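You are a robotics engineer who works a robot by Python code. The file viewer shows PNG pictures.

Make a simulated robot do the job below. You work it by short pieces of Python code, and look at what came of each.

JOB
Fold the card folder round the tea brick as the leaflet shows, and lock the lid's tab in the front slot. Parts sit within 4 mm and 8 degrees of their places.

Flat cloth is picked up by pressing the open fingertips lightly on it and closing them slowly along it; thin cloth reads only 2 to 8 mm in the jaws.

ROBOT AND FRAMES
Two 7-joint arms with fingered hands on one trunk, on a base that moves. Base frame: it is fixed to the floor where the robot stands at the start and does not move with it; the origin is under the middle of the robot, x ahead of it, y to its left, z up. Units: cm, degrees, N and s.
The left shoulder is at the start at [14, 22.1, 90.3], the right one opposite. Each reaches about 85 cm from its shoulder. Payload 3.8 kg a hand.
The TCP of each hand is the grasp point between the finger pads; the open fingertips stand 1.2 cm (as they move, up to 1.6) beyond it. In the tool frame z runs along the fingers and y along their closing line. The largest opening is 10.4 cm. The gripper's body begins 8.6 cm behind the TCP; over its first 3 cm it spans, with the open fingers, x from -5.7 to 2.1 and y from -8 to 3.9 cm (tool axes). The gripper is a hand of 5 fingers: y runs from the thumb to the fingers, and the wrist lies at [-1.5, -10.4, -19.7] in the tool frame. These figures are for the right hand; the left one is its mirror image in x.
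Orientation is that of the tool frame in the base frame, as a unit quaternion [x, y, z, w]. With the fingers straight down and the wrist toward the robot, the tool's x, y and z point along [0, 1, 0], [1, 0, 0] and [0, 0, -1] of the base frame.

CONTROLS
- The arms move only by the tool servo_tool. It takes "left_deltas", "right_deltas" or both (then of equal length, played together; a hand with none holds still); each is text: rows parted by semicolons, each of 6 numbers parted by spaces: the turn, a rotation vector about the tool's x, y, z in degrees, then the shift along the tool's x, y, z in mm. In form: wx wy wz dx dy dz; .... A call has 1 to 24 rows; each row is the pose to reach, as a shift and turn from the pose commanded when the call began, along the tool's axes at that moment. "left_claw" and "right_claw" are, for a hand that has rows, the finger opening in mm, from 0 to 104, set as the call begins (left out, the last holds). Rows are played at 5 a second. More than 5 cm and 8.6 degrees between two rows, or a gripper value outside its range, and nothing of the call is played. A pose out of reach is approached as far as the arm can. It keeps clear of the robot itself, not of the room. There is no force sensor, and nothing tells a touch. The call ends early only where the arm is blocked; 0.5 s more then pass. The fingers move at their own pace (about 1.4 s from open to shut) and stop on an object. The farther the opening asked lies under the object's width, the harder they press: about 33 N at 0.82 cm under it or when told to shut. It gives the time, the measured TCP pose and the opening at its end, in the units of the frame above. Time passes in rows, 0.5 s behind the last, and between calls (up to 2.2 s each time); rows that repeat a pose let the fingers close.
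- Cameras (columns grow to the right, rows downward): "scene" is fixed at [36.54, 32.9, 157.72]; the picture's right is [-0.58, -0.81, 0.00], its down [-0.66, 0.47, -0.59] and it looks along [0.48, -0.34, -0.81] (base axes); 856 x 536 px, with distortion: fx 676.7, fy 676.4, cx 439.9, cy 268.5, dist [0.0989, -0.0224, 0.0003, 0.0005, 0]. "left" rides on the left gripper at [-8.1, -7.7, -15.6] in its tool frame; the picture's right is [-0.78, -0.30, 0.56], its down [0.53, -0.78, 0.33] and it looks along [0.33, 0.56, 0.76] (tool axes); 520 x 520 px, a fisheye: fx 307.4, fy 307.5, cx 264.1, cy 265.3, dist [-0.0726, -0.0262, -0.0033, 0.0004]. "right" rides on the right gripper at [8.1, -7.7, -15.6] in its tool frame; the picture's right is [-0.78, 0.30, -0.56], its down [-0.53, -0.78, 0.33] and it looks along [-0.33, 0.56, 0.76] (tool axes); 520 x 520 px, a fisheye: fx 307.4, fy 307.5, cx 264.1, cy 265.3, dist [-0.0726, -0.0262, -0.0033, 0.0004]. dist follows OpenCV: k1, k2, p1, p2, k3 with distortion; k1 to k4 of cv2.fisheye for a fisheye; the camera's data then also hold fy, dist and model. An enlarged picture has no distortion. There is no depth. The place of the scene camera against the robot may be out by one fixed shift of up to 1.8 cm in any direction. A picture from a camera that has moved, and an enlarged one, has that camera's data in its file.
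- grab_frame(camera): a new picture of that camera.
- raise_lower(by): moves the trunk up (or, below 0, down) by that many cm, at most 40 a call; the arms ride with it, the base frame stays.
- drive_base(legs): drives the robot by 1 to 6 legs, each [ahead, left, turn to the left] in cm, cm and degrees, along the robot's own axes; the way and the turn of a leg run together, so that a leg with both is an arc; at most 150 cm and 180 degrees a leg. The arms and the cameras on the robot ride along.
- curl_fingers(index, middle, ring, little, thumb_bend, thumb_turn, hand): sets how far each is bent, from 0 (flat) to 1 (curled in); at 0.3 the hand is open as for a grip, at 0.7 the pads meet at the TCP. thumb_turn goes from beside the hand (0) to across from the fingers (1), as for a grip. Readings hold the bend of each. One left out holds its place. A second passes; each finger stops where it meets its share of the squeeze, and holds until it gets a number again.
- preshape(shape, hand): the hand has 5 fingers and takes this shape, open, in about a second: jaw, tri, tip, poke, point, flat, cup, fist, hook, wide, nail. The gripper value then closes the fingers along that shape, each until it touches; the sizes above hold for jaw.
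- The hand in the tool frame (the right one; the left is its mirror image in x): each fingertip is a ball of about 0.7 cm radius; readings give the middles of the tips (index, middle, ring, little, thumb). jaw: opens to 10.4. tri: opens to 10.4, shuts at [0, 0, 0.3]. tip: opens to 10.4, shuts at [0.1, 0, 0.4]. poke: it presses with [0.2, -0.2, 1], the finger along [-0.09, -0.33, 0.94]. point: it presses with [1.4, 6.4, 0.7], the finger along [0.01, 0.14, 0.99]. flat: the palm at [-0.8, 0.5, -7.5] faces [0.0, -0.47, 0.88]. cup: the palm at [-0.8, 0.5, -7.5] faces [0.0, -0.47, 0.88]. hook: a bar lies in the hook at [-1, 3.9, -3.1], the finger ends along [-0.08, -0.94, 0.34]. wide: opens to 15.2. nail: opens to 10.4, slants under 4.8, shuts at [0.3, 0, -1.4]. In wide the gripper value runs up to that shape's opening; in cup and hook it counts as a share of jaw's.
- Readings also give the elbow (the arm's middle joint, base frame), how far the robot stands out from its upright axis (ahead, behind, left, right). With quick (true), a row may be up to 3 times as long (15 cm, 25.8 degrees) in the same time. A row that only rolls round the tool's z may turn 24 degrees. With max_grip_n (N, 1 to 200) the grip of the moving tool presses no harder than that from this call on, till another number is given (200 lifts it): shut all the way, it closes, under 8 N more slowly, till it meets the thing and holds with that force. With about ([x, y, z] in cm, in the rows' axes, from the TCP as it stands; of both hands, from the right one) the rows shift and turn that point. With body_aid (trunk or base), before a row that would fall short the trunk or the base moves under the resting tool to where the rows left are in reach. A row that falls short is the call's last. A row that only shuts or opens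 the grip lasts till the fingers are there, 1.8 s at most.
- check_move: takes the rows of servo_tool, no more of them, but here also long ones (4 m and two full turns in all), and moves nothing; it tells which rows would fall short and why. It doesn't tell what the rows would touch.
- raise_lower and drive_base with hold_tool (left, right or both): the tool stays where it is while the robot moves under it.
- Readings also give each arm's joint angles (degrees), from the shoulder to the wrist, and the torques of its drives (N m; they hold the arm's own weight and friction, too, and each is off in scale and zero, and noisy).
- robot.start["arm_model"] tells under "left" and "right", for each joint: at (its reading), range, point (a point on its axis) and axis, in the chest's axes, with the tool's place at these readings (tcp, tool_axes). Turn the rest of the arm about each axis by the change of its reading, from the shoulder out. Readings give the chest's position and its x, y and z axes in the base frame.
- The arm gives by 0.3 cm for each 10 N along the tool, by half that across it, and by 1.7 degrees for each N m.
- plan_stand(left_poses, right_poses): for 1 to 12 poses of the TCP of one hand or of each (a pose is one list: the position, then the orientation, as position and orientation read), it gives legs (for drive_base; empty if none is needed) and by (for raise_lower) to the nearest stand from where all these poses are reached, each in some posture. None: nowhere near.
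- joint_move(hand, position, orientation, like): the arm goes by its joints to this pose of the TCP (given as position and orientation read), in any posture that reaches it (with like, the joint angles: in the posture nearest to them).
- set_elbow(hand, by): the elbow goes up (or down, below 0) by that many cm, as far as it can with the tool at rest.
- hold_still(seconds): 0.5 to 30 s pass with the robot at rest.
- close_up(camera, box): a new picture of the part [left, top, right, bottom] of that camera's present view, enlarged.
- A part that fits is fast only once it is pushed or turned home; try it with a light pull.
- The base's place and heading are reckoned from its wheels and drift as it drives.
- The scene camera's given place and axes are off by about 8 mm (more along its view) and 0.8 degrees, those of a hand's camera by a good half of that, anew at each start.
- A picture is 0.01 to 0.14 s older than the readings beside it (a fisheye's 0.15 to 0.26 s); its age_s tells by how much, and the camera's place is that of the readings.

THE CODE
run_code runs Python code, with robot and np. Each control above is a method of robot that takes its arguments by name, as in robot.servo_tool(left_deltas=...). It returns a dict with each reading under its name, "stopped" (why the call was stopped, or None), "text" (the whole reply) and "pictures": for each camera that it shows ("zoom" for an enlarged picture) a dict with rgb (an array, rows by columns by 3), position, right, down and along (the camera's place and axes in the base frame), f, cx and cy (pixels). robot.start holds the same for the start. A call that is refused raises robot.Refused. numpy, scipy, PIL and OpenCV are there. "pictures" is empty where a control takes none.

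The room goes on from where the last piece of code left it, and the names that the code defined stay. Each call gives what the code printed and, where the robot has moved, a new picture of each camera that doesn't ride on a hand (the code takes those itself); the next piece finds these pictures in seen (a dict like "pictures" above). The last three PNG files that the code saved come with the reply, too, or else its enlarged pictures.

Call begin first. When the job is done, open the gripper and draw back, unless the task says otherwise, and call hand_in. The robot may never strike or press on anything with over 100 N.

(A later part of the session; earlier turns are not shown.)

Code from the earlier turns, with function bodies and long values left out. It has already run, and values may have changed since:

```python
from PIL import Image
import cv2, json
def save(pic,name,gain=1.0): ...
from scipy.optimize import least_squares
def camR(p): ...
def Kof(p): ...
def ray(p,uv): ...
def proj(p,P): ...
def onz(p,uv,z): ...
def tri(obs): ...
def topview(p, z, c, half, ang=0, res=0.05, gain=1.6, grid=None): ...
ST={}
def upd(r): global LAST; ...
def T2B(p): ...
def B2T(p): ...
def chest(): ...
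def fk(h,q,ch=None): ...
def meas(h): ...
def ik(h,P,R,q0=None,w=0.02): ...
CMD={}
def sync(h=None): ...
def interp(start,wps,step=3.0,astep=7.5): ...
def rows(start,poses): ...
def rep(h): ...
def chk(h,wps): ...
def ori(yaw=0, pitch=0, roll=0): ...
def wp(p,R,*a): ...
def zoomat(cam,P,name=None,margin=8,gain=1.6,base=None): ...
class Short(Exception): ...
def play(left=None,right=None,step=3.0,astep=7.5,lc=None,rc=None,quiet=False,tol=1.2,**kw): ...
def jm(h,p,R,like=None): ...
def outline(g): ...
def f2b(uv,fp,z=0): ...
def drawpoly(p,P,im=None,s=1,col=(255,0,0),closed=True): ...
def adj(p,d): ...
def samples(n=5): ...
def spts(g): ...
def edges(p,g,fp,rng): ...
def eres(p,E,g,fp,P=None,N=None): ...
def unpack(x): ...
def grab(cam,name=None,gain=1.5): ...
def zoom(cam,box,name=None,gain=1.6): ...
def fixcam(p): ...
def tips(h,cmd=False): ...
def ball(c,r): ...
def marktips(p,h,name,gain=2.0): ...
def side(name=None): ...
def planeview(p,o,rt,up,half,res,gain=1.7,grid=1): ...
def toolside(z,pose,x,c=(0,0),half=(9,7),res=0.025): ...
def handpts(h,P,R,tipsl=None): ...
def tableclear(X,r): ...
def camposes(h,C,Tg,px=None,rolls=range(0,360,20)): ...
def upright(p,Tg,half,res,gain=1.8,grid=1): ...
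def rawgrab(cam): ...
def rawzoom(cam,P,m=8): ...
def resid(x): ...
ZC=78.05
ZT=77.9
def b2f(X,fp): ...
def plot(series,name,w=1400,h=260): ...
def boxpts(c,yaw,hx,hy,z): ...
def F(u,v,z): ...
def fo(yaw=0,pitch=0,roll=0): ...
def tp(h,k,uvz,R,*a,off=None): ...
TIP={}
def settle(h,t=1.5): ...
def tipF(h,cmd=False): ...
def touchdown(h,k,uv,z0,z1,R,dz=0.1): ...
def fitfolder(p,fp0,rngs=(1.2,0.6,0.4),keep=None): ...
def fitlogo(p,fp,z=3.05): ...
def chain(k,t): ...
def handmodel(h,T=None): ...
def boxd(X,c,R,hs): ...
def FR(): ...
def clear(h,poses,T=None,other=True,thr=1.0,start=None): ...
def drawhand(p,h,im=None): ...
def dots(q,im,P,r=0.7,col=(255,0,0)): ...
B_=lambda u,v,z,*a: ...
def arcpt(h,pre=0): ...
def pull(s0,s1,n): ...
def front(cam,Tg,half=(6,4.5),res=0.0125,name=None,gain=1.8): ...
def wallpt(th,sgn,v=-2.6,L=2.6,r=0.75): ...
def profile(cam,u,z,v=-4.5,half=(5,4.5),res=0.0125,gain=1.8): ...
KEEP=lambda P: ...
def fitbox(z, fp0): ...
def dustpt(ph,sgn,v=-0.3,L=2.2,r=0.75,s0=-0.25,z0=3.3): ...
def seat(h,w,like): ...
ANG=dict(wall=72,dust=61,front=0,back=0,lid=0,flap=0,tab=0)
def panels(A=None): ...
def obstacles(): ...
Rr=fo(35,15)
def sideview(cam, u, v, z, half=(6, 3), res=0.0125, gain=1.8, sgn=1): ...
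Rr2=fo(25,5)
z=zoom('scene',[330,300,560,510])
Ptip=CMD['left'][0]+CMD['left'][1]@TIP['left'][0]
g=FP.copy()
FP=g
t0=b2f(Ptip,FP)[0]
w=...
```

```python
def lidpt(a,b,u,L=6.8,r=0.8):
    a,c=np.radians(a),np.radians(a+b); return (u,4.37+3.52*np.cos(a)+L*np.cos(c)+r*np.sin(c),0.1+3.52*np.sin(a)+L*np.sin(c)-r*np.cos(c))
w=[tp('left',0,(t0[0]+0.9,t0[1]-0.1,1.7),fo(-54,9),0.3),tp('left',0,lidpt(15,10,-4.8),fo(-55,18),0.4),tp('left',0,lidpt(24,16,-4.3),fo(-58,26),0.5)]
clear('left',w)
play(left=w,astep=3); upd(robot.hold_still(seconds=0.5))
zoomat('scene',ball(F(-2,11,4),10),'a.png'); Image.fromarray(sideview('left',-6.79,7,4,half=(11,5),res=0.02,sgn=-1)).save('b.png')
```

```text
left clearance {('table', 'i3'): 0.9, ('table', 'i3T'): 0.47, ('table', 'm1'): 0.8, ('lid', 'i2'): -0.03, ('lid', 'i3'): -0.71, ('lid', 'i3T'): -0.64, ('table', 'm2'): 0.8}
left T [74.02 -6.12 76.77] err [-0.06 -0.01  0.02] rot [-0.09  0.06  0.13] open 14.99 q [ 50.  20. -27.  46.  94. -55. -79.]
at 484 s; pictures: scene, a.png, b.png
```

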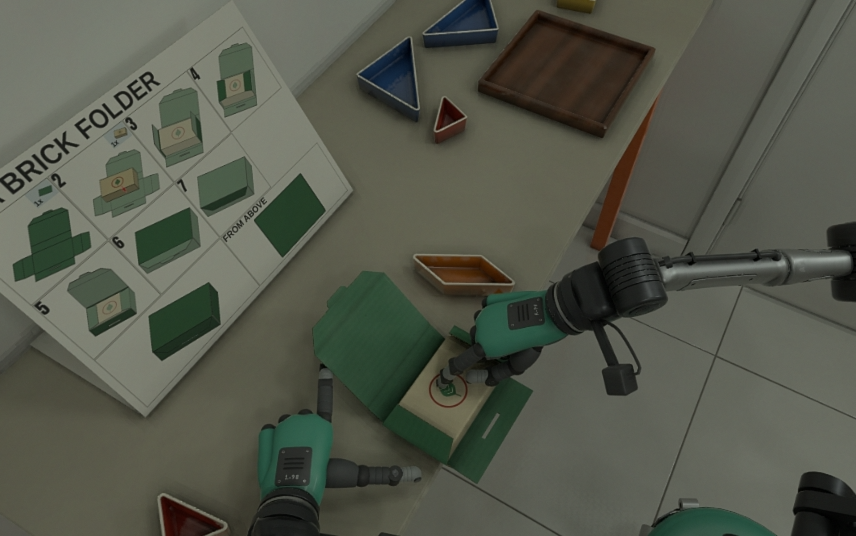

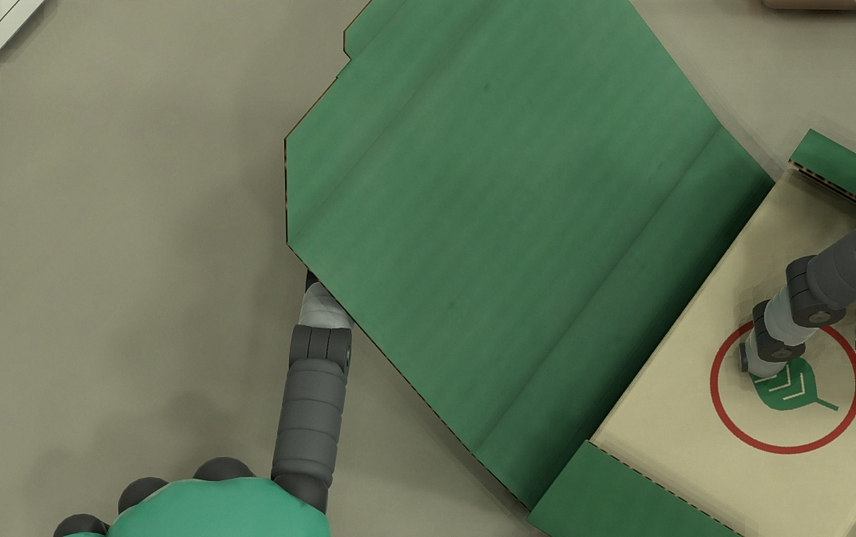

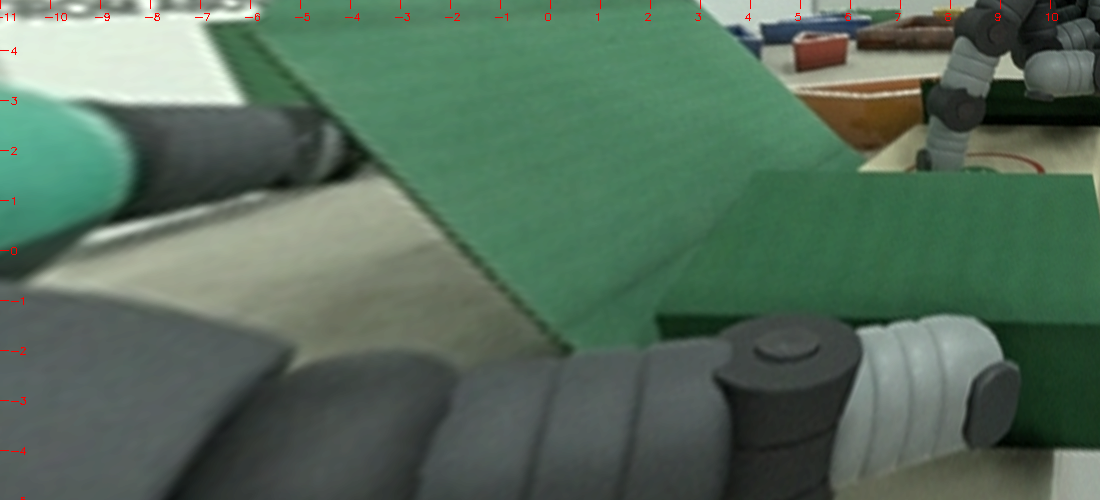

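```python
w=[tp('left',0,lidpt(a,16,-4.0),fo(y,28),0.6) for a,y in((30,-62),(38,-69),(46,-76),(54,-83),(62,-88),(70,-90),(76,-90))]
for x in w: q,e=ik('left',*x[:2]); print(np.round(q),round(e,2))
ANG.update(back=76,lid=16); clear('left',w[-1:],start=w[-2][:2]); clear('right',[CMD['right']])
ANG.update(back=40,lid=16); clear('left',w)
```

```text
[ 54.  18. -25.  39.  97. -60. -86.] 0.0
[ 63.  14. -25.  23.  98. -70. -96.] 0.0
[  71.   12.  -34.   11.  105.  -76. -104.] 1.01
[  73.   13.  -43.   11.  112.  -80. -106.] 2.24
[  74.   13.  -47.   11.  115.  -83. -107.] 2.77
[  74.   13.  -49.   11.  116.  -86. -108.] 2.3
[  74.   13.  -46.   11.  113.  -87. -107.] 1.47
left clearance {('lid', 'i1'): 0.31, ('lid', 'i2'): -0.26, ('lid', 'i3'): -0.3, ('lid', 'i3T'): -0.34, ('flap', 'i2'): -0.21, ('flap', 'i3'): 0.11, ('flap', 'i1'): 0.83}
right clearance {('brick', 'i3'): 0.27, ('brick', 'i3T'): -0.16, ('dustR', 'm2'): 0.84}
left clearance {('lid', 'i1'): -0.63, ('lid', 'i2'): -0.81, ('lid', 'i3'): -0.69, ('flap', 'i1'): 0.85, ('flap', 'i2'): 0.47, ('lid', 'i3T'): -0.47, ('flap', 'i3'): 0.7}
at 484 s; pictures: none, as the robot has not moved
```

```python
def shaft(a,y,p=28,d=2.6):
    R=fo(y,p); fd=R@np.array([0,0.79,0.61]); c=F(*lidpt(a,16,-6.79,r=0.85)); return (c+fd*d-R@TIP['left'][0],R,0.6)
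w=[shaft(a,y) for a,y in((36,-61),(44,-64),(52,-66),(60,-68),(68,-70),(76,-72))]
for x in w: q,e=ik('left',*x[:2]); print(np.round(q),round(e,2),b2f(x[0]+x[1]@TIP['left'][0],FP))
ANG.update(back=76,lid=16); clear('left',w[-1:],start=w[-1][:2])
play(left=w,astep=3); upd(robot.hold_still(seconds=0.5))
zoomat('scene',ball(F(0,5,7),11),'a.png'); Image.fromarray(sideview('left',-6.79,4,8,half=(11,8),res=0.022,sgn=-1)).save('b.png')
```

```text
[ 54.  18. -25.  39.  97. -60. -86.] 0.0 [[-4.55 13.31  6.57]]
[ 54.  19. -26.  41.  97. -63. -86.] 0.0 [[-4.49 12.16  7.57]]
[ 53.  21. -26.  45.  97. -65. -84.] 0.0 [[-4.45 10.91  8.42]]
[ 52.  23. -26.  49.  98. -67. -83.] 0.0 [[-4.42  9.56  9.1 ]]
[ 50.  24. -26.  53.  98. -68. -82.] 0.0 [[-4.39  8.12  9.6 ]]
[ 49.  25. -26.  56.  99. -70. -81.] 0.0 [[-4.36  6.62  9.9 ]]
left clearance {('lid', 'i1'): 0.06, ('lid', 'i2'): -0.1, ('lid', 'i3'): 0.39, ('lid', 'i3T'): 0.53, ('flap', 'i1'): 0.9, ('flap', 'i2'): 0.21, ('flap', 'i3'): 0.86}
left T [69.15 -5.72 81.12] err [-0.13 -0.05  0.01] rot [ 0.12 -0.14  0.34] open 15.19 q [ 48.  25. -25.  57.  98. -70. -80.]
at 490 s; pictures: scene, a.png, b.png
```

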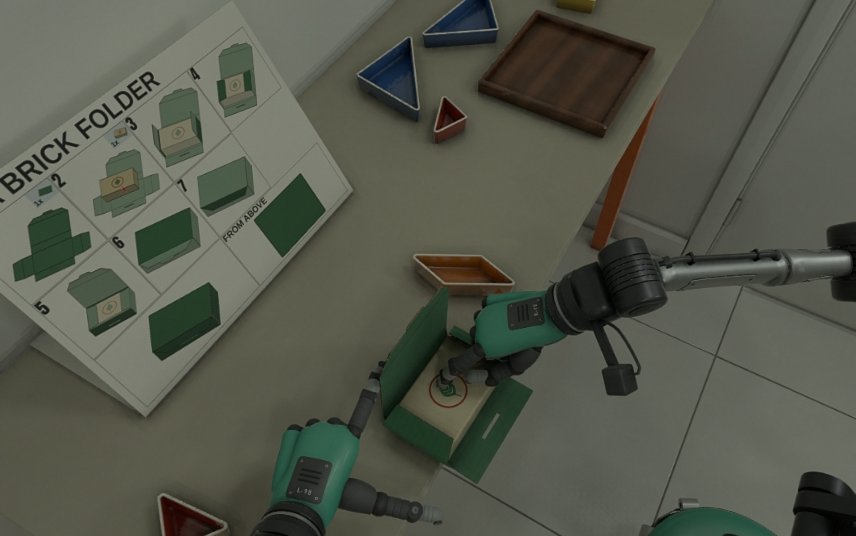

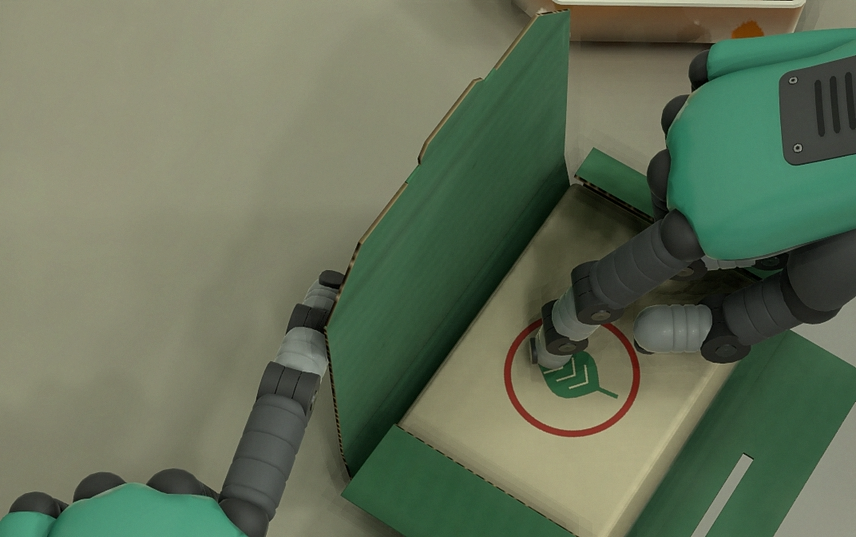

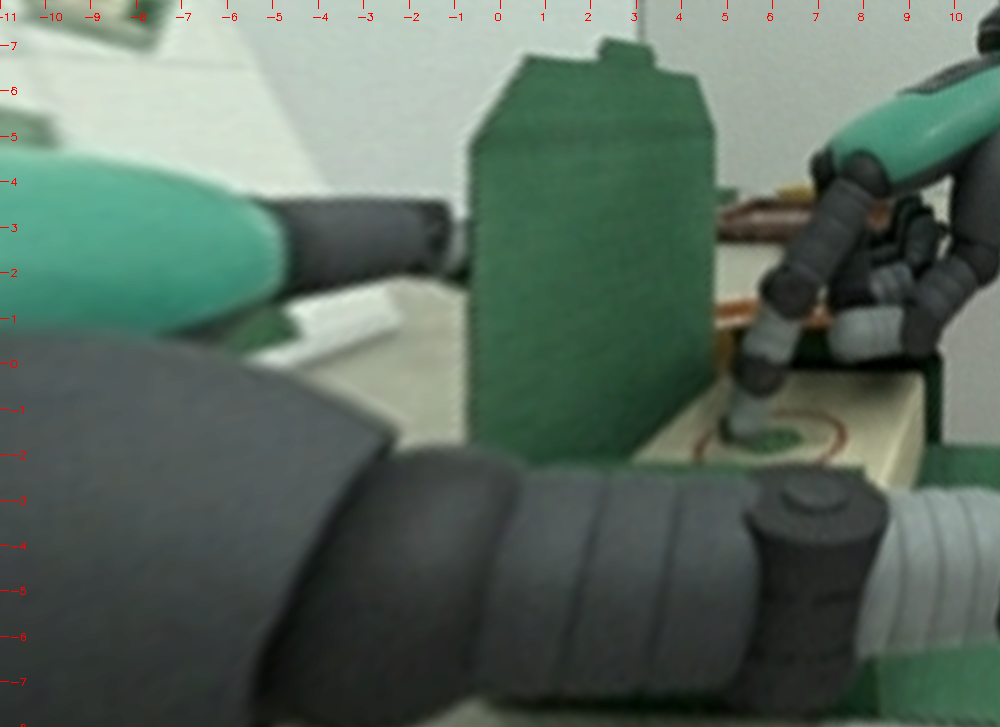

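```python
ANG.update(back=92,lid=14); clear('right',[CMD['right']],thr=2.5)
w=[shaft(a,y) for a,y in((82,-74),(88,-76))]
play(left=w,astep=3); upd(robot.hold_still(seconds=0.5))
a=sideview('left',-6.79,4,8,half=(11,8),res=0.03,sgn=-1); zoomat('scene',ball(F(0,3,7),11),'a.png')
play(left=[shaft(a_,y_) for a_,y_ in((76,-72),(60,-68),(45,-64))],astep=4); play(left=[(CMD['left'][0]+F(-7,0,1)-F(0,0,0),CMD['left'][1])]); upd(robot.hold_still(seconds=1))
Image.fromarray(np.hstack([a,sideview('left',-6.79,4,8,half=(11,8),res=0.03,sgn=-1)])).save('b.png'); zoomat('scene',ball(F(0,3,7),13),'c.png');
```

```text
right clearance {('brick', 'i2'): 1.48, ('brick', 'i3'): 0.24, ('brick', 'i3T'): -0.2, ('brick', 't2'): 2.06, ('brick', 't3'): 2.12, ('brick', 't3T'): 2.08, ('dustR', 'm1'): 1.04, ('dustR', 'm2'): 0.84, ('dustR', 'm3'): 1.35, ('dustR', 'r1'): 1.01, ('dustR', 'r2'): 1.22, ('dustR', 'r3'): 2.11, ('dustR', 'l1'): 2.49, ('dustR', 't2'): 2.44, ('lid', 'i1'): 1.38, ('lid', 'i2'): 1.59, ('lid', 'i3'): 1.98, ('lid', 'i3T'): 2.42, ('lid', 'm1'): 1.94, ('lid', 'r1'): 1.24, ('lid', 'l1'): 0.94, ('lid', 'palm'): 0.7, ('flap', 'i1'): 2.29, ('flap', 'm1'): 2.27, ('flap', 'r1'): 1.58, ('flap', 'l1'): 1.54, ('flap', 'palm'): 0.94, ('tab', 'palm'): 2.49}
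left T [67.44 -5.66 81.19] err [-0.02 -0.02  0.  ] rot [ 0.11 -0.2   0.09] open 15.31 q [ 46.  26. -25.  59.  99. -73. -82.]
left T [73.57 -5.86 78.84] err [-0.09 -0.02 -0.05] rot [-0.24  0.3  -0.12] open 15.16 q [ 53.  19. -24.  43.  96. -64. -84.]
left T [73.71  1.17 79.96] err [-0.05  0.01  0.07] rot [-0.23  0.19 -0.09] open 15.17 q [ 58.  23. -21.  33.  97. -71. -91.]
at 497 s; pictures: scene, a.png, b.png, c.png
```

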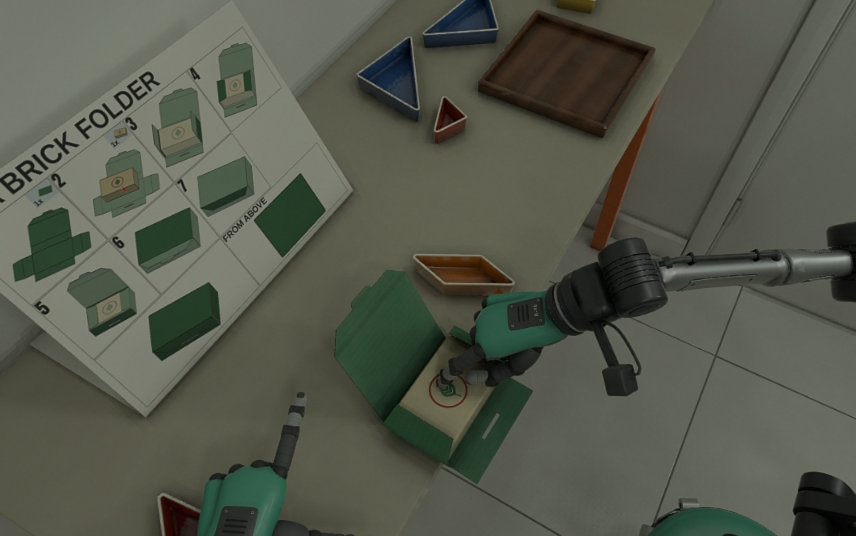

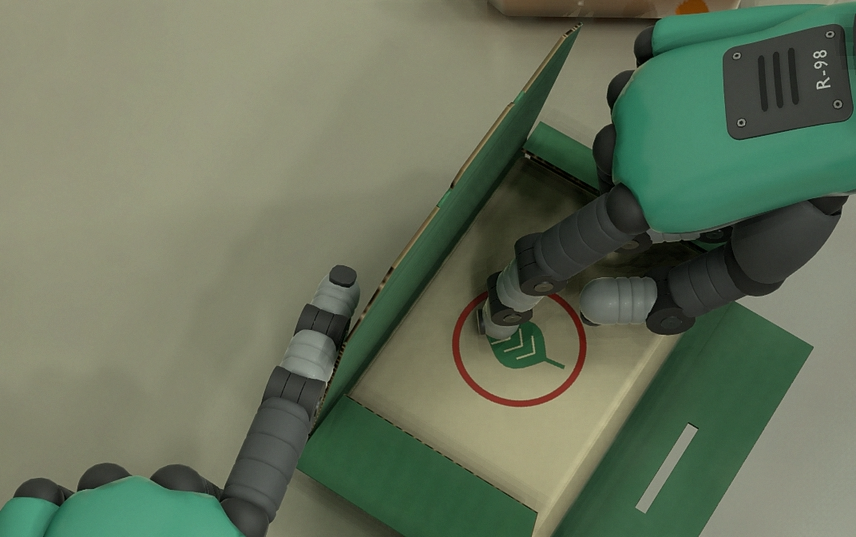

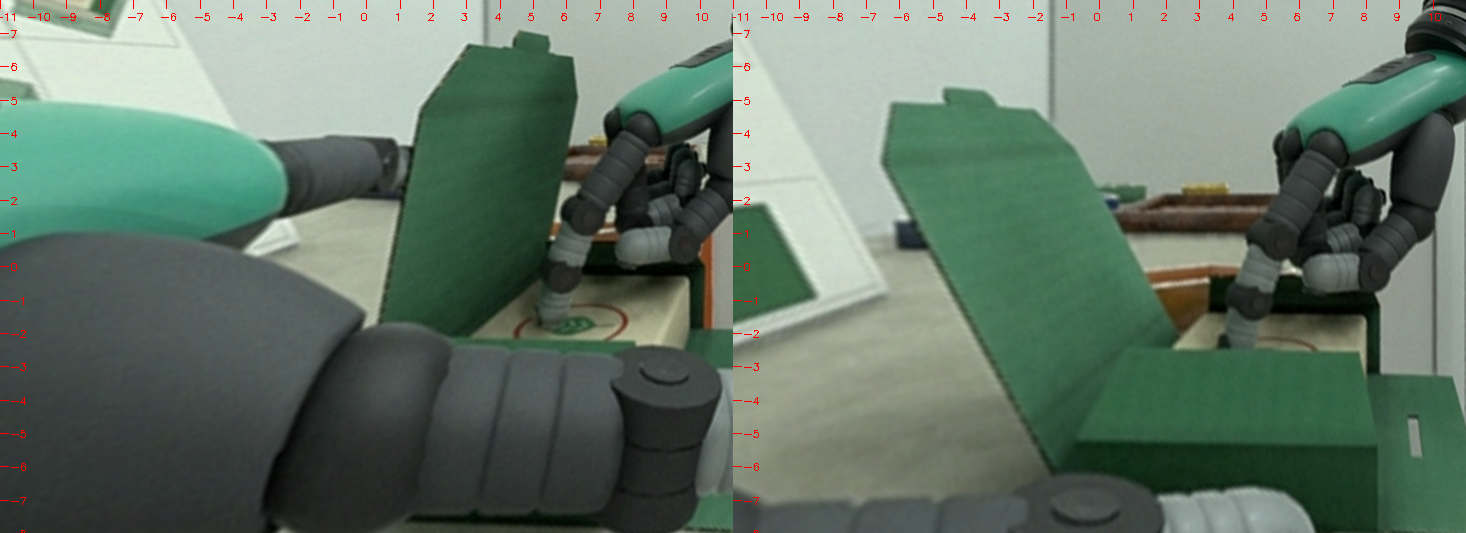

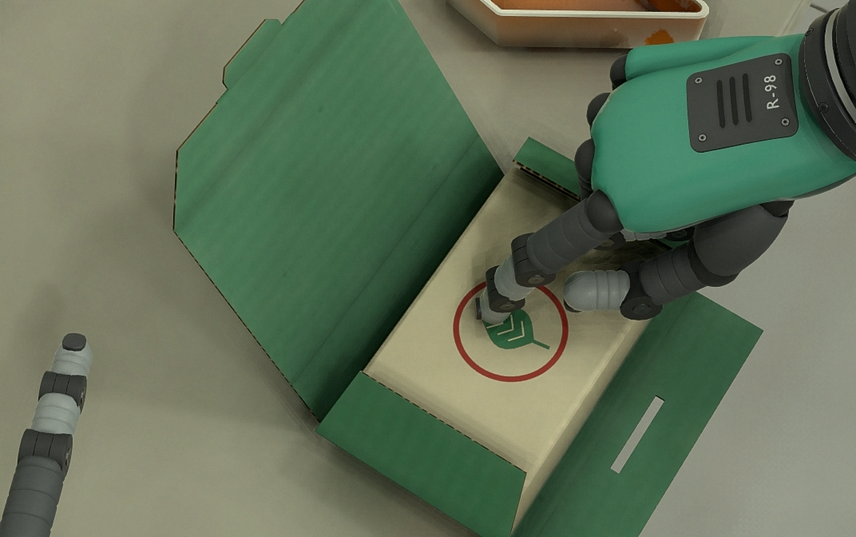

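```python
ANG.update(back=58,lid=2)
w=[tp('left',0,(-17,3,10),fo(-60,28)),tp('left',0,(-14,-8,9),fo(-45,30))]; clear('left',w); play(left=w)
upd(robot.preshape(shape='point',hand='left')); settle('left',3)
Rl=fo(-32,56)
def frontpt(th,u=-0.3,L=2.5,r=0.82):
    t=np.radians(th); return (u,-4.73-L*np.cos(t)-r*np.sin(t),0.15+L*np.sin(t)-r*np.cos(t))
w=[tp('left',0,(-8,-12,3),Rl),tp('left',0,(-1.5,-10.5,-1.6),Rl),tp('left',0,(-0.3,-7.1,-1.6),Rl,1)]; clear('left',w)
for x in w: q,e=ik('left',*x[:2]); print(np.round(q),round(e,2),B2T(fk('left',q)[2][3]))
q,e=ik('left',*w[0][:2],[0,55,-45,105,110,40,-70]); print(np.round(q),e,B2T(fk('left',q)[2][3]))
```

```text
left clearance {}
left T [51.67  2.73 79.99] err [-0.06 -0.01  0.04] rot [ 0.19 -0.2  -0.03] open 15.17 q [-17.  48.   4. 115.  99. -34. -62.]
left [-1.44  6.24 -0.01  1.02 -0.67 -5.67  2.54 -0.87 -6.19  3.66 -0.93 -6.72 -1.74  3.12 -2.63]
left clearance {('front', 'i3'): 0.07, ('front', 'i2'): -0.28, ('front', 'i3T'): 0.94}
[ -22.    3.    7.  106.  116.  -42. -114.] 0.0 [ 0.74  3.88 88.57]
[  3.  41. -49.  95.  48.  34. -20.] 0.0 [13.02 19.53 91.54]
[ 10.  37. -51.  90.  49.  32. -19.] 0.0 [15.5  18.09 90.69]
[ 13.  62. -64. 106.  67.  44. -25.] 0.0016458927118690077 [15.61 26.68 99.23]
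at 503 s; pictures: scene
```

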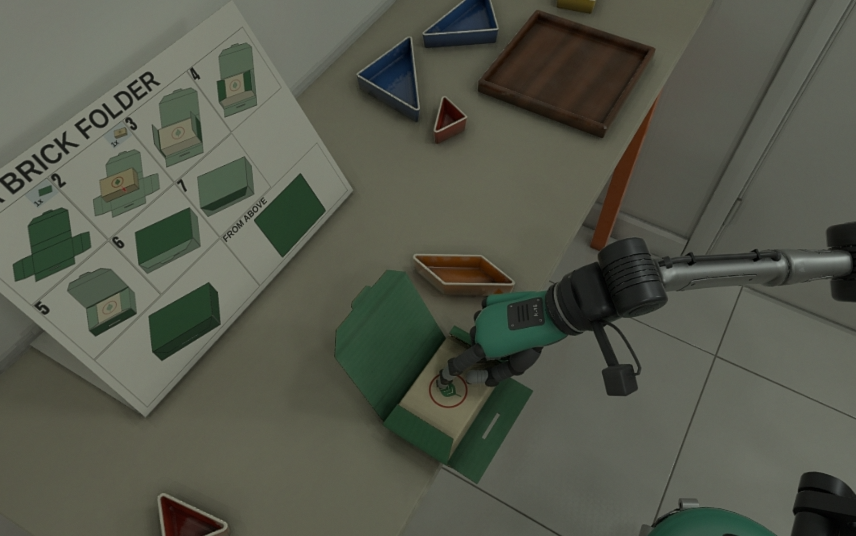

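```python
Rl=fo(-32,60)
w0=tp('left',0,(-14,-13,7),Rl); seat('left',w0,[5,60,-50,110,70,40,-25])
w=[tp('left',0,(-6,-12,0),Rl),tp('left',0,(-1.5,-10.5,-2.1),Rl),tp('left',0,(-0.3,-7.1,-2.1),Rl,1)]; clear('left',w); play(left=w,step=2)
w=[tp('left',0,frontpt(a),Rl,0.4) for a in np.arange(0,61,7.5)]; play(left=w); upd(robot.hold_still(seconds=0.5))
zoomat('scene',ball(F(0,-3,2),9),'a.png'); zoomat('left',ball(F(0,-5,2),8),'b.png');
```

```text
left T [48.78 -0.26 79.43] err [-0.23 -0.04 -0.06] rot [ 0.04 -0.03  0.07] open 9.63 q [ -0.  70. -49. 110.  59.  48. -14.]
left clearance {('front', 'i2'): 0.32, ('front', 'i3'): 0.64}
left T [ 54.73 -14.12  70.42] err [ 0.03 -0.11  0.03] rot [ 0.04 -0.03  0.07] open 9.63 q [ 14.  37. -58.  84.  50.  40. -18.]
left T [ 55.02 -14.05  74.35] err [-0.09 -0.04 -0.05] rot [ 0.09 -0.18  0.04] open 0.0 q [ 13.  40. -55.  94.  55.  35. -23.]
at 512 s; pictures: scene, a.png, b.png
```

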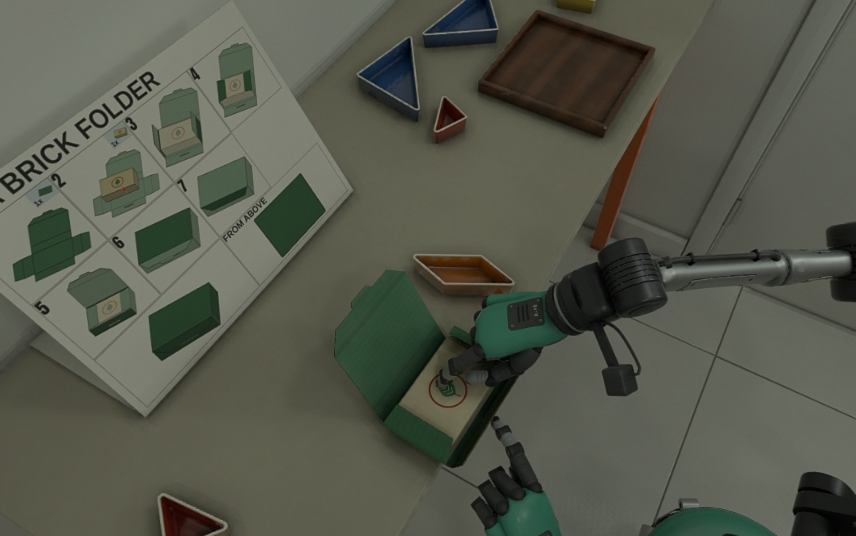

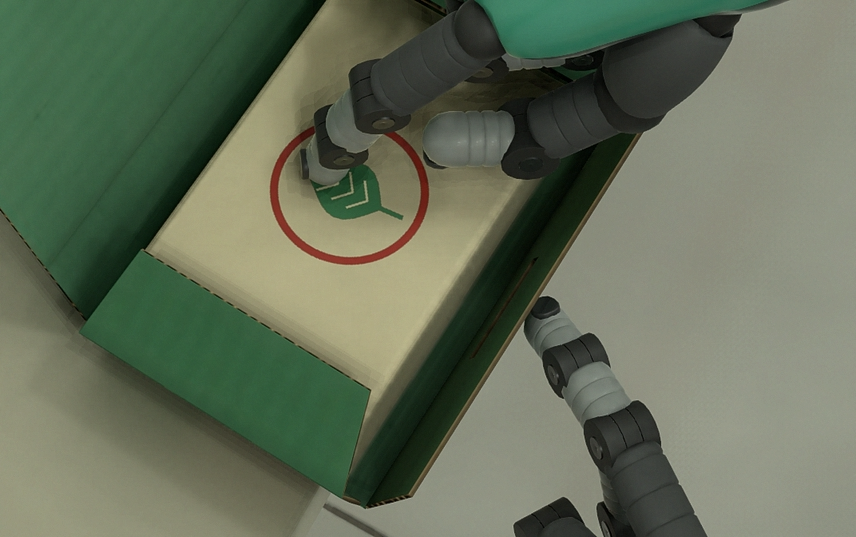

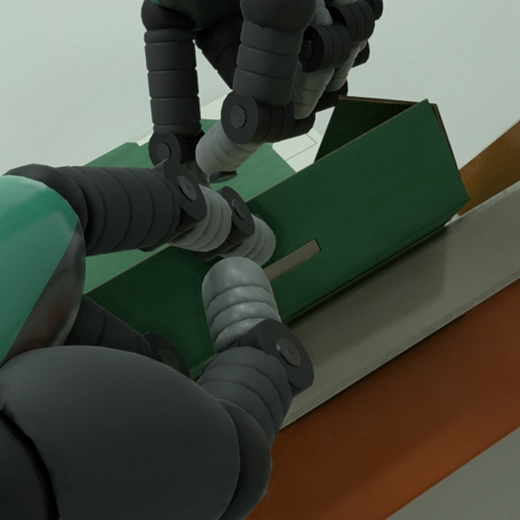

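```python
ims=[]
for rng in((68,76,84,90),(94,98),(102,106)):
    play(left=[tp('left',0,frontpt(a),Rl,0.3) for a in rng],quiet=True); upd(robot.hold_still(seconds=0.5))
    z=zoom('scene',[370,320,540,490]); ims.append(topview(z,ZT+3.3,F(-2,-2.5,0),(7.5,4.5),FP[2],0.018,gain=1.8,grid=1)); print(rng[-1],tipF('left')[0],ST['left_joint torques']); fitlogo(z,FP)
Image.fromarray(np.vstack(ims)).save('a.png')
```

```text
90 [-0.32 -5.57  2.61] [7.62, 2.18, 4.81, 5.95, -0.11, 1.21, 0.12]
logo [0.07 0.03 2.19] 5997
98 [-0.41 -5.35  2.59] [7.41, 1.84, 4.66, 5.99, -0.09, 1.12, 0.11]
logo [0.07 0.02 2.19] 5984
106 [-0.31 -4.9   2.82] [9.13, 1.83, 5.47, 6.06, 0.05, 1.18, 0.12]
logo [0.09 0.08 2.19] 5943
at 517 s; pictures: scene, a.png
```

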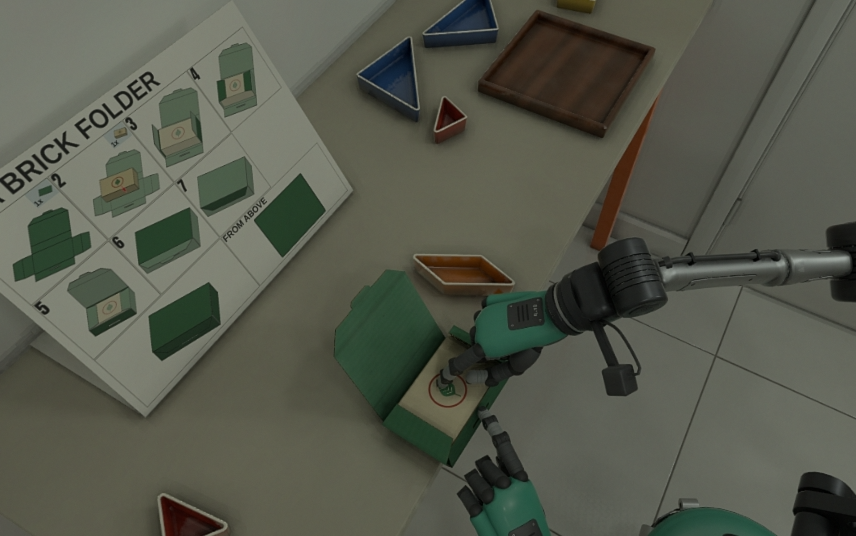

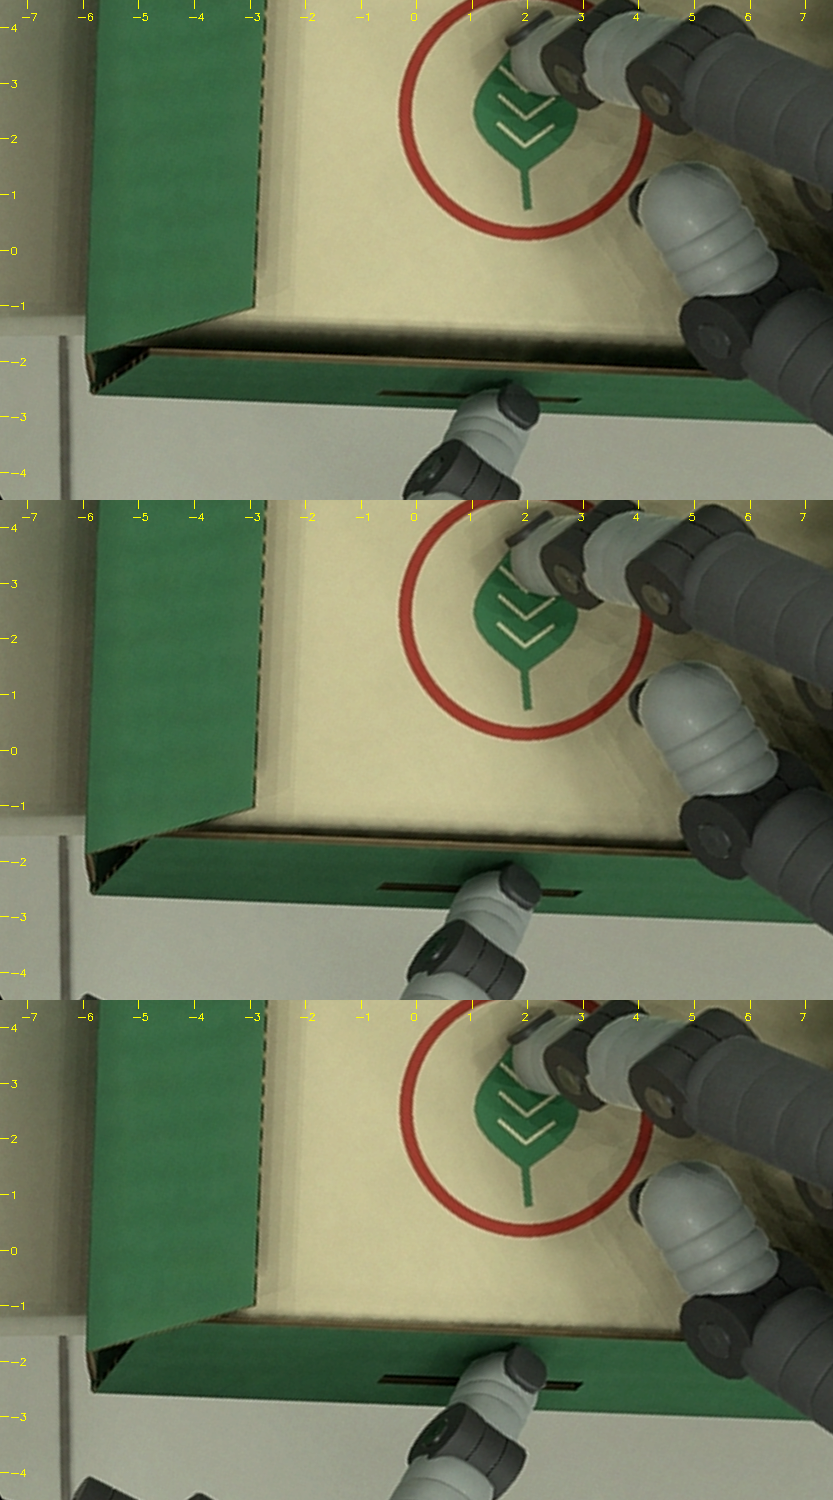

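```python
play(left=[tp('left',0,frontpt(a),Rl,0.3) for a in (90,75,60)]+[tp('left',0,(-5,-12,3),Rl)],right=[CMD['right']]*12+[tp('right',0,(0.6,0.8,4.3),Rr2,0.2),tp('right',0,(2,-3,9),Rr2),wp((58,-36,92),fo(50,20))])
upd(robot.hold_still(seconds=0.5))
def wire(A=None,fp=None):
    A=A or ANG; fp=FP if fp is None else fp; out=[]
    def P_(L): L=np.array(L,float); return f2b(L[:,:2],fp)+np.c_[0*L[:,:2],L[:,2]]
    z0=0.12
    for s in(-1,1):
        a=np.radians(A.get('wall'+'LR'[s>0],A['wall'])); u1,z1=6.78+3.25*np.cos(a),z0+3.25*np.sin(a); a+=np.radians(A.get('dust'+'LR'[s>0],A['dust'])); u2,z2=u1+2.98*np.cos(a),z1+2.98*np.sin(a)
        out.append(P_([(s*6.78,-4.52,z0),(s*u1,-4.52,z1),(s*u1,4.2,z1),(s*6.78,4.2,z0)])); out.append(P_([(s*u1,-4.52,z1),(s*u2,-3.92,z2),(s*u2,3.6,z2),(s*u1,4.2,z1)]))
    a=np.radians(A['front']); f=lambda u,l:(u,-4.73-l*np.cos(a),z0+l*np.sin(a))
    out.append(P_([f(-6.79,0),f(-6.79,3.3),f(6.79,3.3),f(6.79,0)])); out.append(P_([f(-1.85,.97),f(-1.85,1.39),f(1.85,1.39),f(1.85,.97)]))
    p=np.array([4.37,z0]); a=0
    for nm,L,h0,h1 in(('back',3.52,6.79,6.79),('lid',9.28,6.79,6.79),('flap',2.21,6.79,4.8),('tab',0.8,1.72,1.3)):
        a+=np.radians(A[nm]); q=p+L*np.array([np.cos(a),np.sin(a)]); out.append(P_([(-h0,*p),(-h1,*q),(h1,*q),(h0,*p)])); p=q
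    return out
def overlay(z,name=None,s=1,A=None,fp=None,gain=1.8):
    im=cv2.resize(np.clip(z['rgb']*gain,0,255).astype(np.uint8),None,fx=s,fy=s,interpolation=cv2.INTER_CUBIC)
    for P in wire(A,fp): drawpoly(z,P,im,s,(255,255,0))
    if name: Image.fromarray(im).save(name)
    return im
ANG.update(front=84,back=58,lid=2); FP[2]-=1.8
W_=np.vstack(wire()); zs=zoomat('scene',W_,margin=3); overlay(zs,'a.png',1.3); zl=zoomat('left',W_,margin=3); overlay(zl,'b.png',1.6); zr=zoomat('right',W_,margin=3); overlay(zr,'c.png',1.6); fitlogo(zs,FP)
```

```text
left T [49.8  -9.21 75.42] err [-0.07  0.03 -0.07] rot [ 0.15 -0.04  0.23] open 9.61 q [  3.  52. -52. 103.  55.  40. -23.]
right T [ 57.95 -36.03  91.92] err [-0.05 -0.03 -0.08] rot [ 0.05  0.02 -0.05] open 0.0 q [ 22.  51. -14. 118.  75. -55. -19.]
logo [0.07 0.07 2.19] 7074
at 523 s; pictures: scene, a.png, b.png, c.png
```

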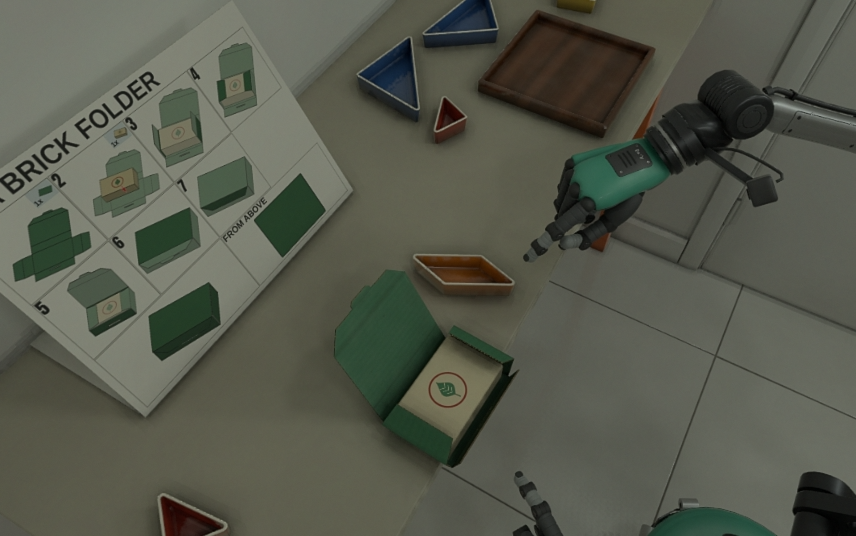

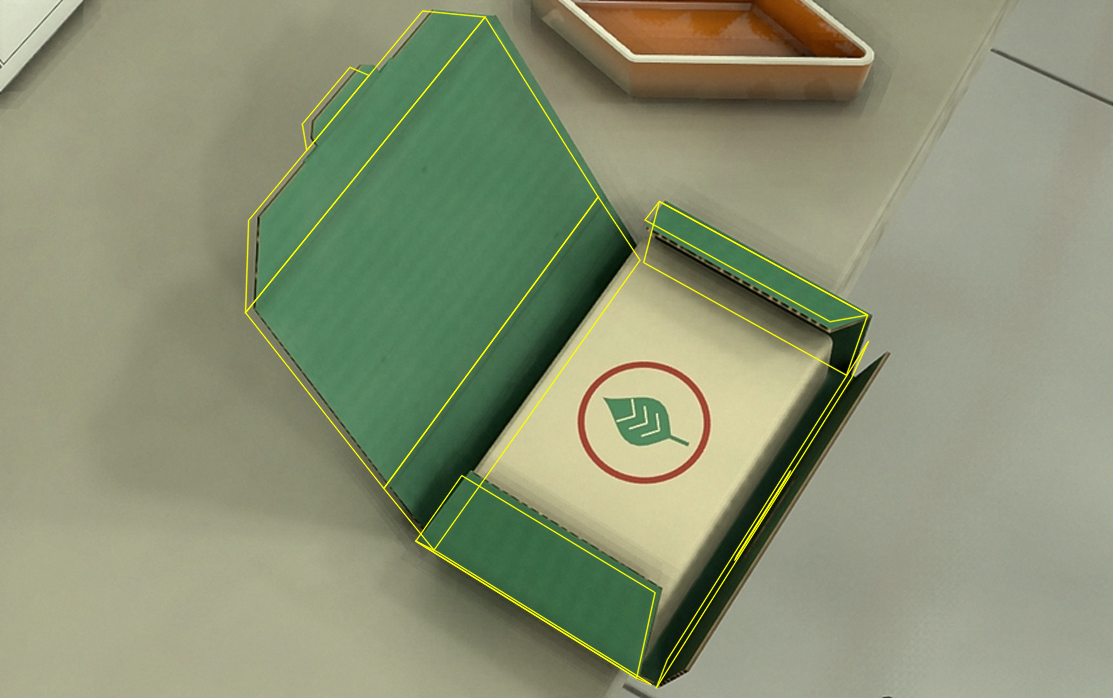

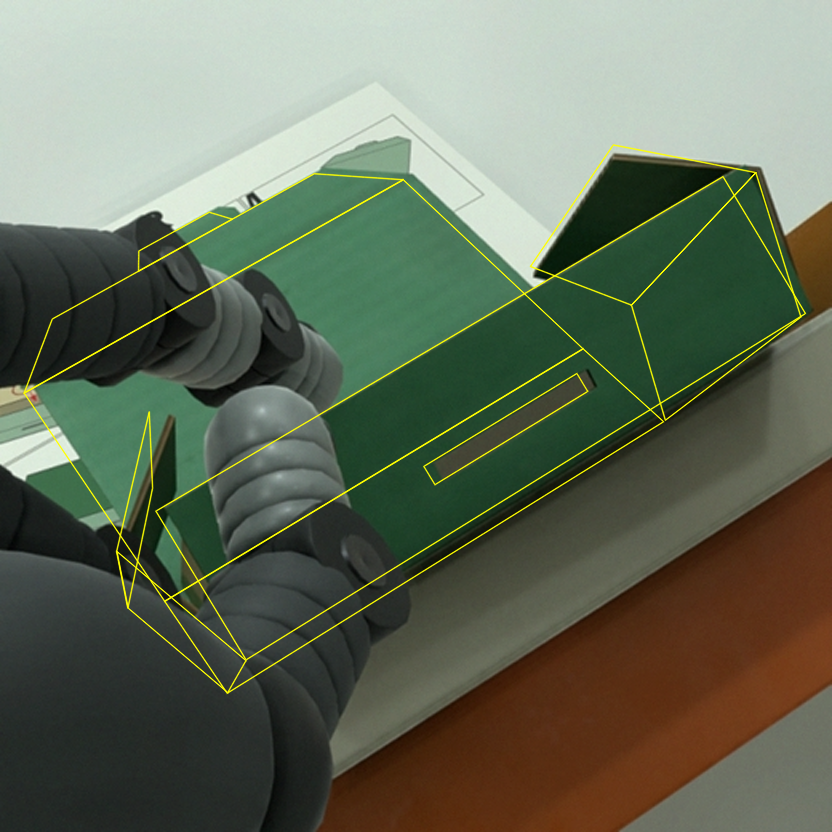

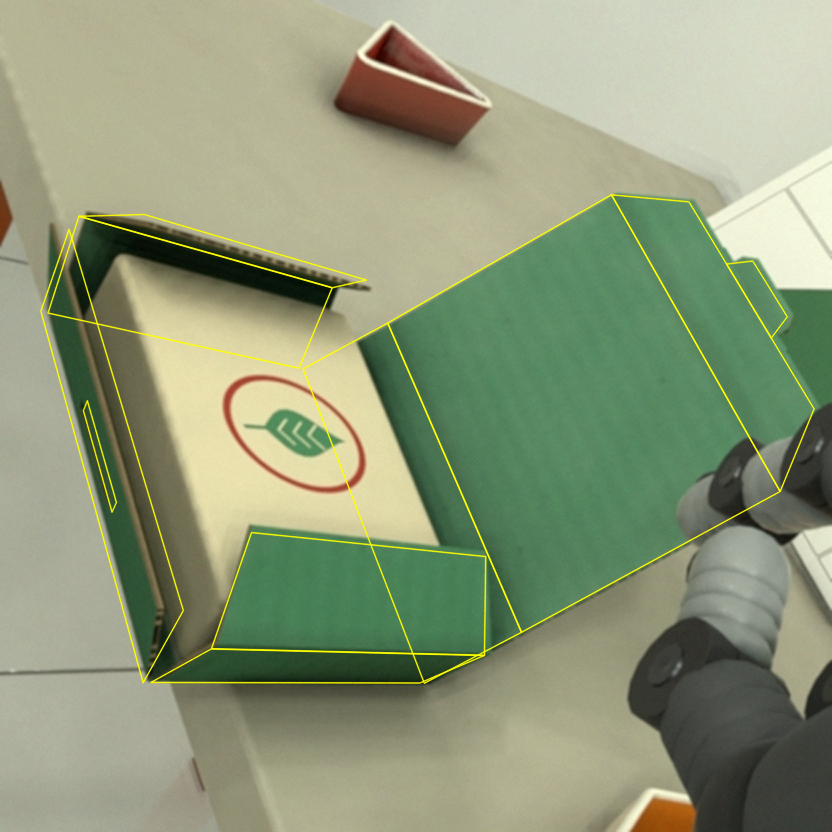

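```python
ANG.update(front=73,back=58,lid=2); FP[:2]=F(0.1,0,0)[:2]
play(left=[tp('left',0,(-1,-9,2.2),Rl),tp('left',0,(0.2,-6.6,2.1),Rl,1),tp('left',0,(0.2,-2.2,2.1),Rl,0.25)]); 
play(left=[tp('left',0,(0.2,-4.5,2.1),Rl,0.4),tp('left',0,(-8,-10,5),Rl)]); upd(robot.hold_still(seconds=0.5))
def fitbrick(z,fp0,zt=3.05):
    fp=fp0.copy()
    for it in range(2):
        im=topview(z,ZT+zt,f2b([0,0],fp)[0],(5,5),fp[2],0.02,gain=1).astype(float); m=(im[...,0]>1.5*im[...,1])&(im[...,0]>40)
        yy,xx=np.nonzero(m); x=(xx+.5)*.02-5; y=5-(yy+.5)*.02
        c=least_squares(lambda c:np.hypot(x-c[0],y-c[1])-c[2],[x.mean(),y.mean(),2.2],loss='soft_l1',f_scale=.1).x
        fp[:2]=f2b([c[0],c[1]-0.15],fp)[0][:2]
        im=topview(z,ZT+zt,f2b([0,0],fp)[0],(5,5),fp[2],0.02,gain=1).astype(float); r=im[...,0]; xs=[];ys=[]
        for col in range(60,440,10):
            seg=r[:,col-3:col+4].mean(1)[20:100]; g=np.diff(seg); k=g.argmax()
            if g[k]>5: xs.append(col); ys.append(k)
        if len(xs)>10:
            p=least_squares(lambda p:np.polyval(p,xs)-ys,[0,np.median(ys)],loss='cauchy').x; fp[2]-=np.degrees(np.arctan(p[0]))
    print('brick T',B2T([fp[0],fp[1],0])[:2],round(fp[2]-24.1,2),len(xs)); return fp
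g=FP.copy(); g[:2]=F(0,3.3,0)[:2]; zs=zoom('scene',[280,240,540,490]); g=fitbrick(zs,g); overlay(zs,'a.png',1.3,fp=g)
W_=np.vstack(wire(fp=g)); zr=zoomat('right',W_,margin=3); overlay(zr,'c.png',1.6,fp=g);
```

```text
left T [ 59.68 -14.61  74.61] err [ 0.09 -0.    0.02] rot [0.19 0.02 0.05] open 9.61 q [ 19.  36. -56.  87.  53.  33. -19.]
left T [52.17 -6.07 77.64] err [-0.   -0.01  0.15] rot [0.12 0.06 0.19] open 0.01 q [  6.  57. -51. 105.  58.  40. -18.]
brick T [ 67.11 -16.88] 4.3 38
at 532 s; pictures: scene, a.png, c.png
```

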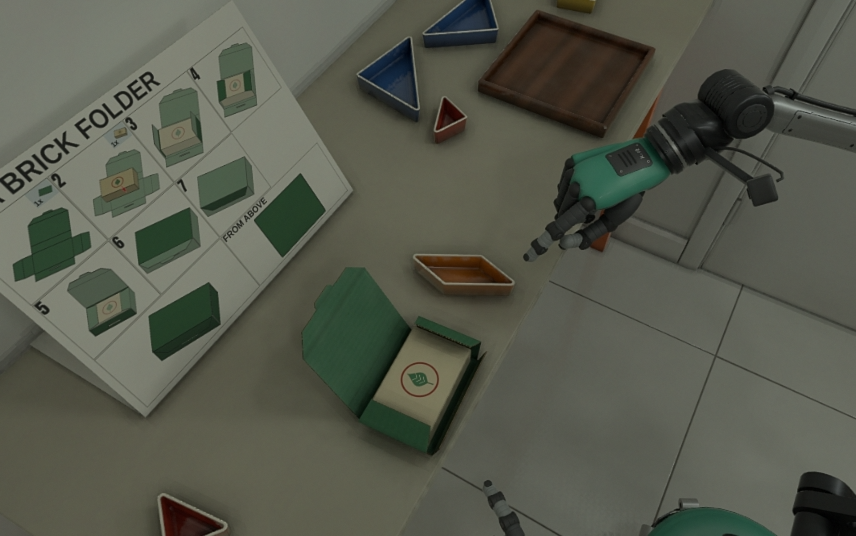

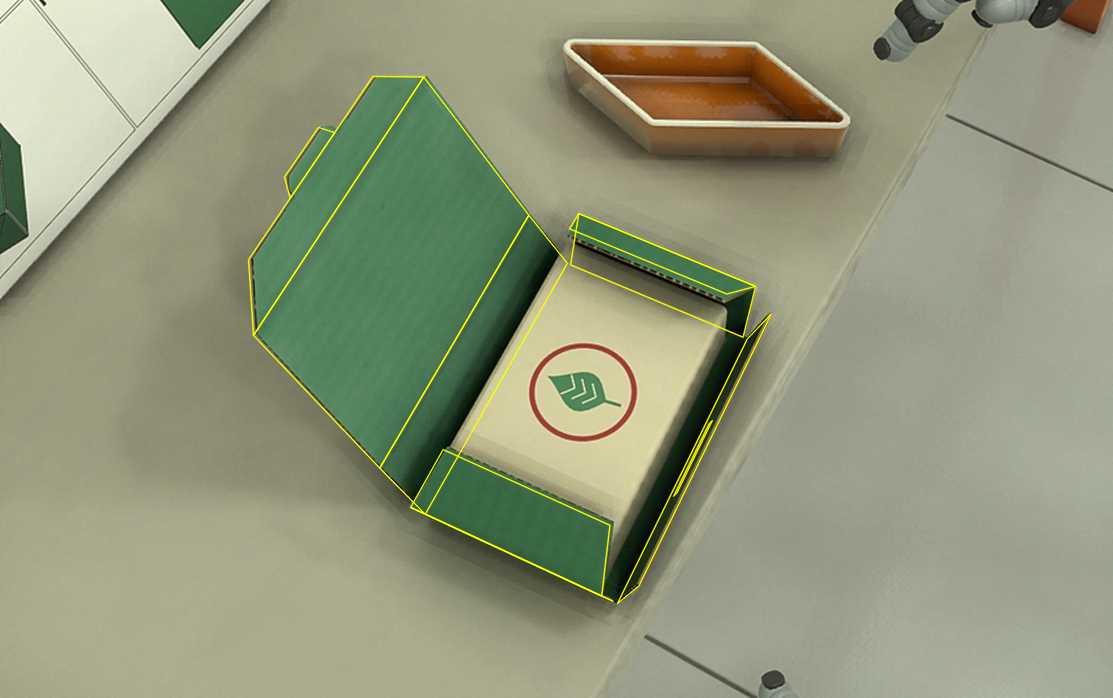

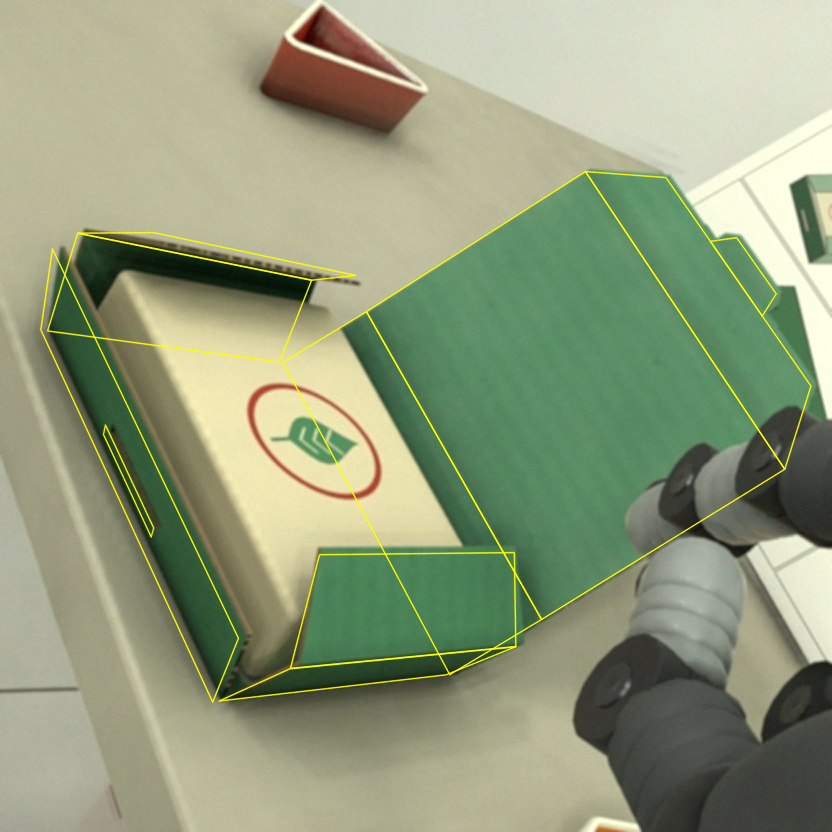

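```python
FP=g.copy(); FP[:2]+=[0.09,0.03]; ANG.update(dust=65,front=74)
Rv=fo(-65,35); w0=tp('left',0,(-14,-2,9),Rv); play(left=[tp('left',0,(-14,-9,9),Rl)]); seat('left',w0,[20,50,-20,90,100,-45,-70])
w=[tp('left',0,(-13,3,7),Rv)]; clear('left',w); play(left=w)
def closept(psi,u=3.3,r=0.85):
    a=min(94,58+(psi-60)*36/58); L=10.3-1.8*(psi-60)/120; a,c=np.radians(a),np.radians(psi)
    return (u,4.37+3.52*np.cos(a)+L*np.cos(c)+r*np.sin(c),0.15+3.52*np.sin(a)+L*np.sin(c)-r*np.cos(c))
Rr=fo(10,-8); p0=np.array(closept(58))
w=[tp('right',0,(6,4,19),Rr),tp('right',0,p0+[0,1.6,5],Rr),tp('right',0,p0+[0,1.6,0],Rr,1),tp('right',0,p0+[0,0.6,0],Rr,0.5)]; clear('right',w)
for x in w: q,e=ik('right',*x[:2]); print(np.round(q),round(e,2))
for psi in(60,90,120,150,180): print(psi,np.round(closept(psi),2))
```

```text
left T [55.33 -0.76 81.63] err [-0.01 -0.05  0.14] rot [0.02 0.03 0.15] open 0.01 q [  9.  66. -48. 106.  58.  39.  -9.]
left T [62.87  2.09 83.25] err [-0.04  0.01 -0.06] rot [-0.07 -0.08  0.12] open 0.01 q [ 23.  44. -14.  84. 112. -56. -76.]
left clearance {}
left T [68.04  1.47 81.37] err [0.06 0.01 0.06] rot [0.03 0.06 0.2 ] open 0.01 q [ 35.  35. -19.  68. 110. -60. -81.]
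right clearance {('flap', 't3T'): 0.83, ('flap', 'i2'): 0.87, ('flap', 'i3'): 0.82}
[ 67.  16. -40.  90.  37. -99.  28.] 0.0
[ 79.   2. -44.  52.  35. -82.  18.] 0.0
[ 74.   2. -44.  51.  33. -77.  18.] 0.0
[ 72.   3. -44.  56.  32. -79.  19.] 0.0
60 [ 3.3  12.12 11.63]
90 [ 3.3   6.03 13.42]
120 [ 3.3   0.16 12.23]
150 [ 3.3  -3.2   8.87]
180 [ 3.3  -4.38  4.51]
at 536 s; pictures: scene
```

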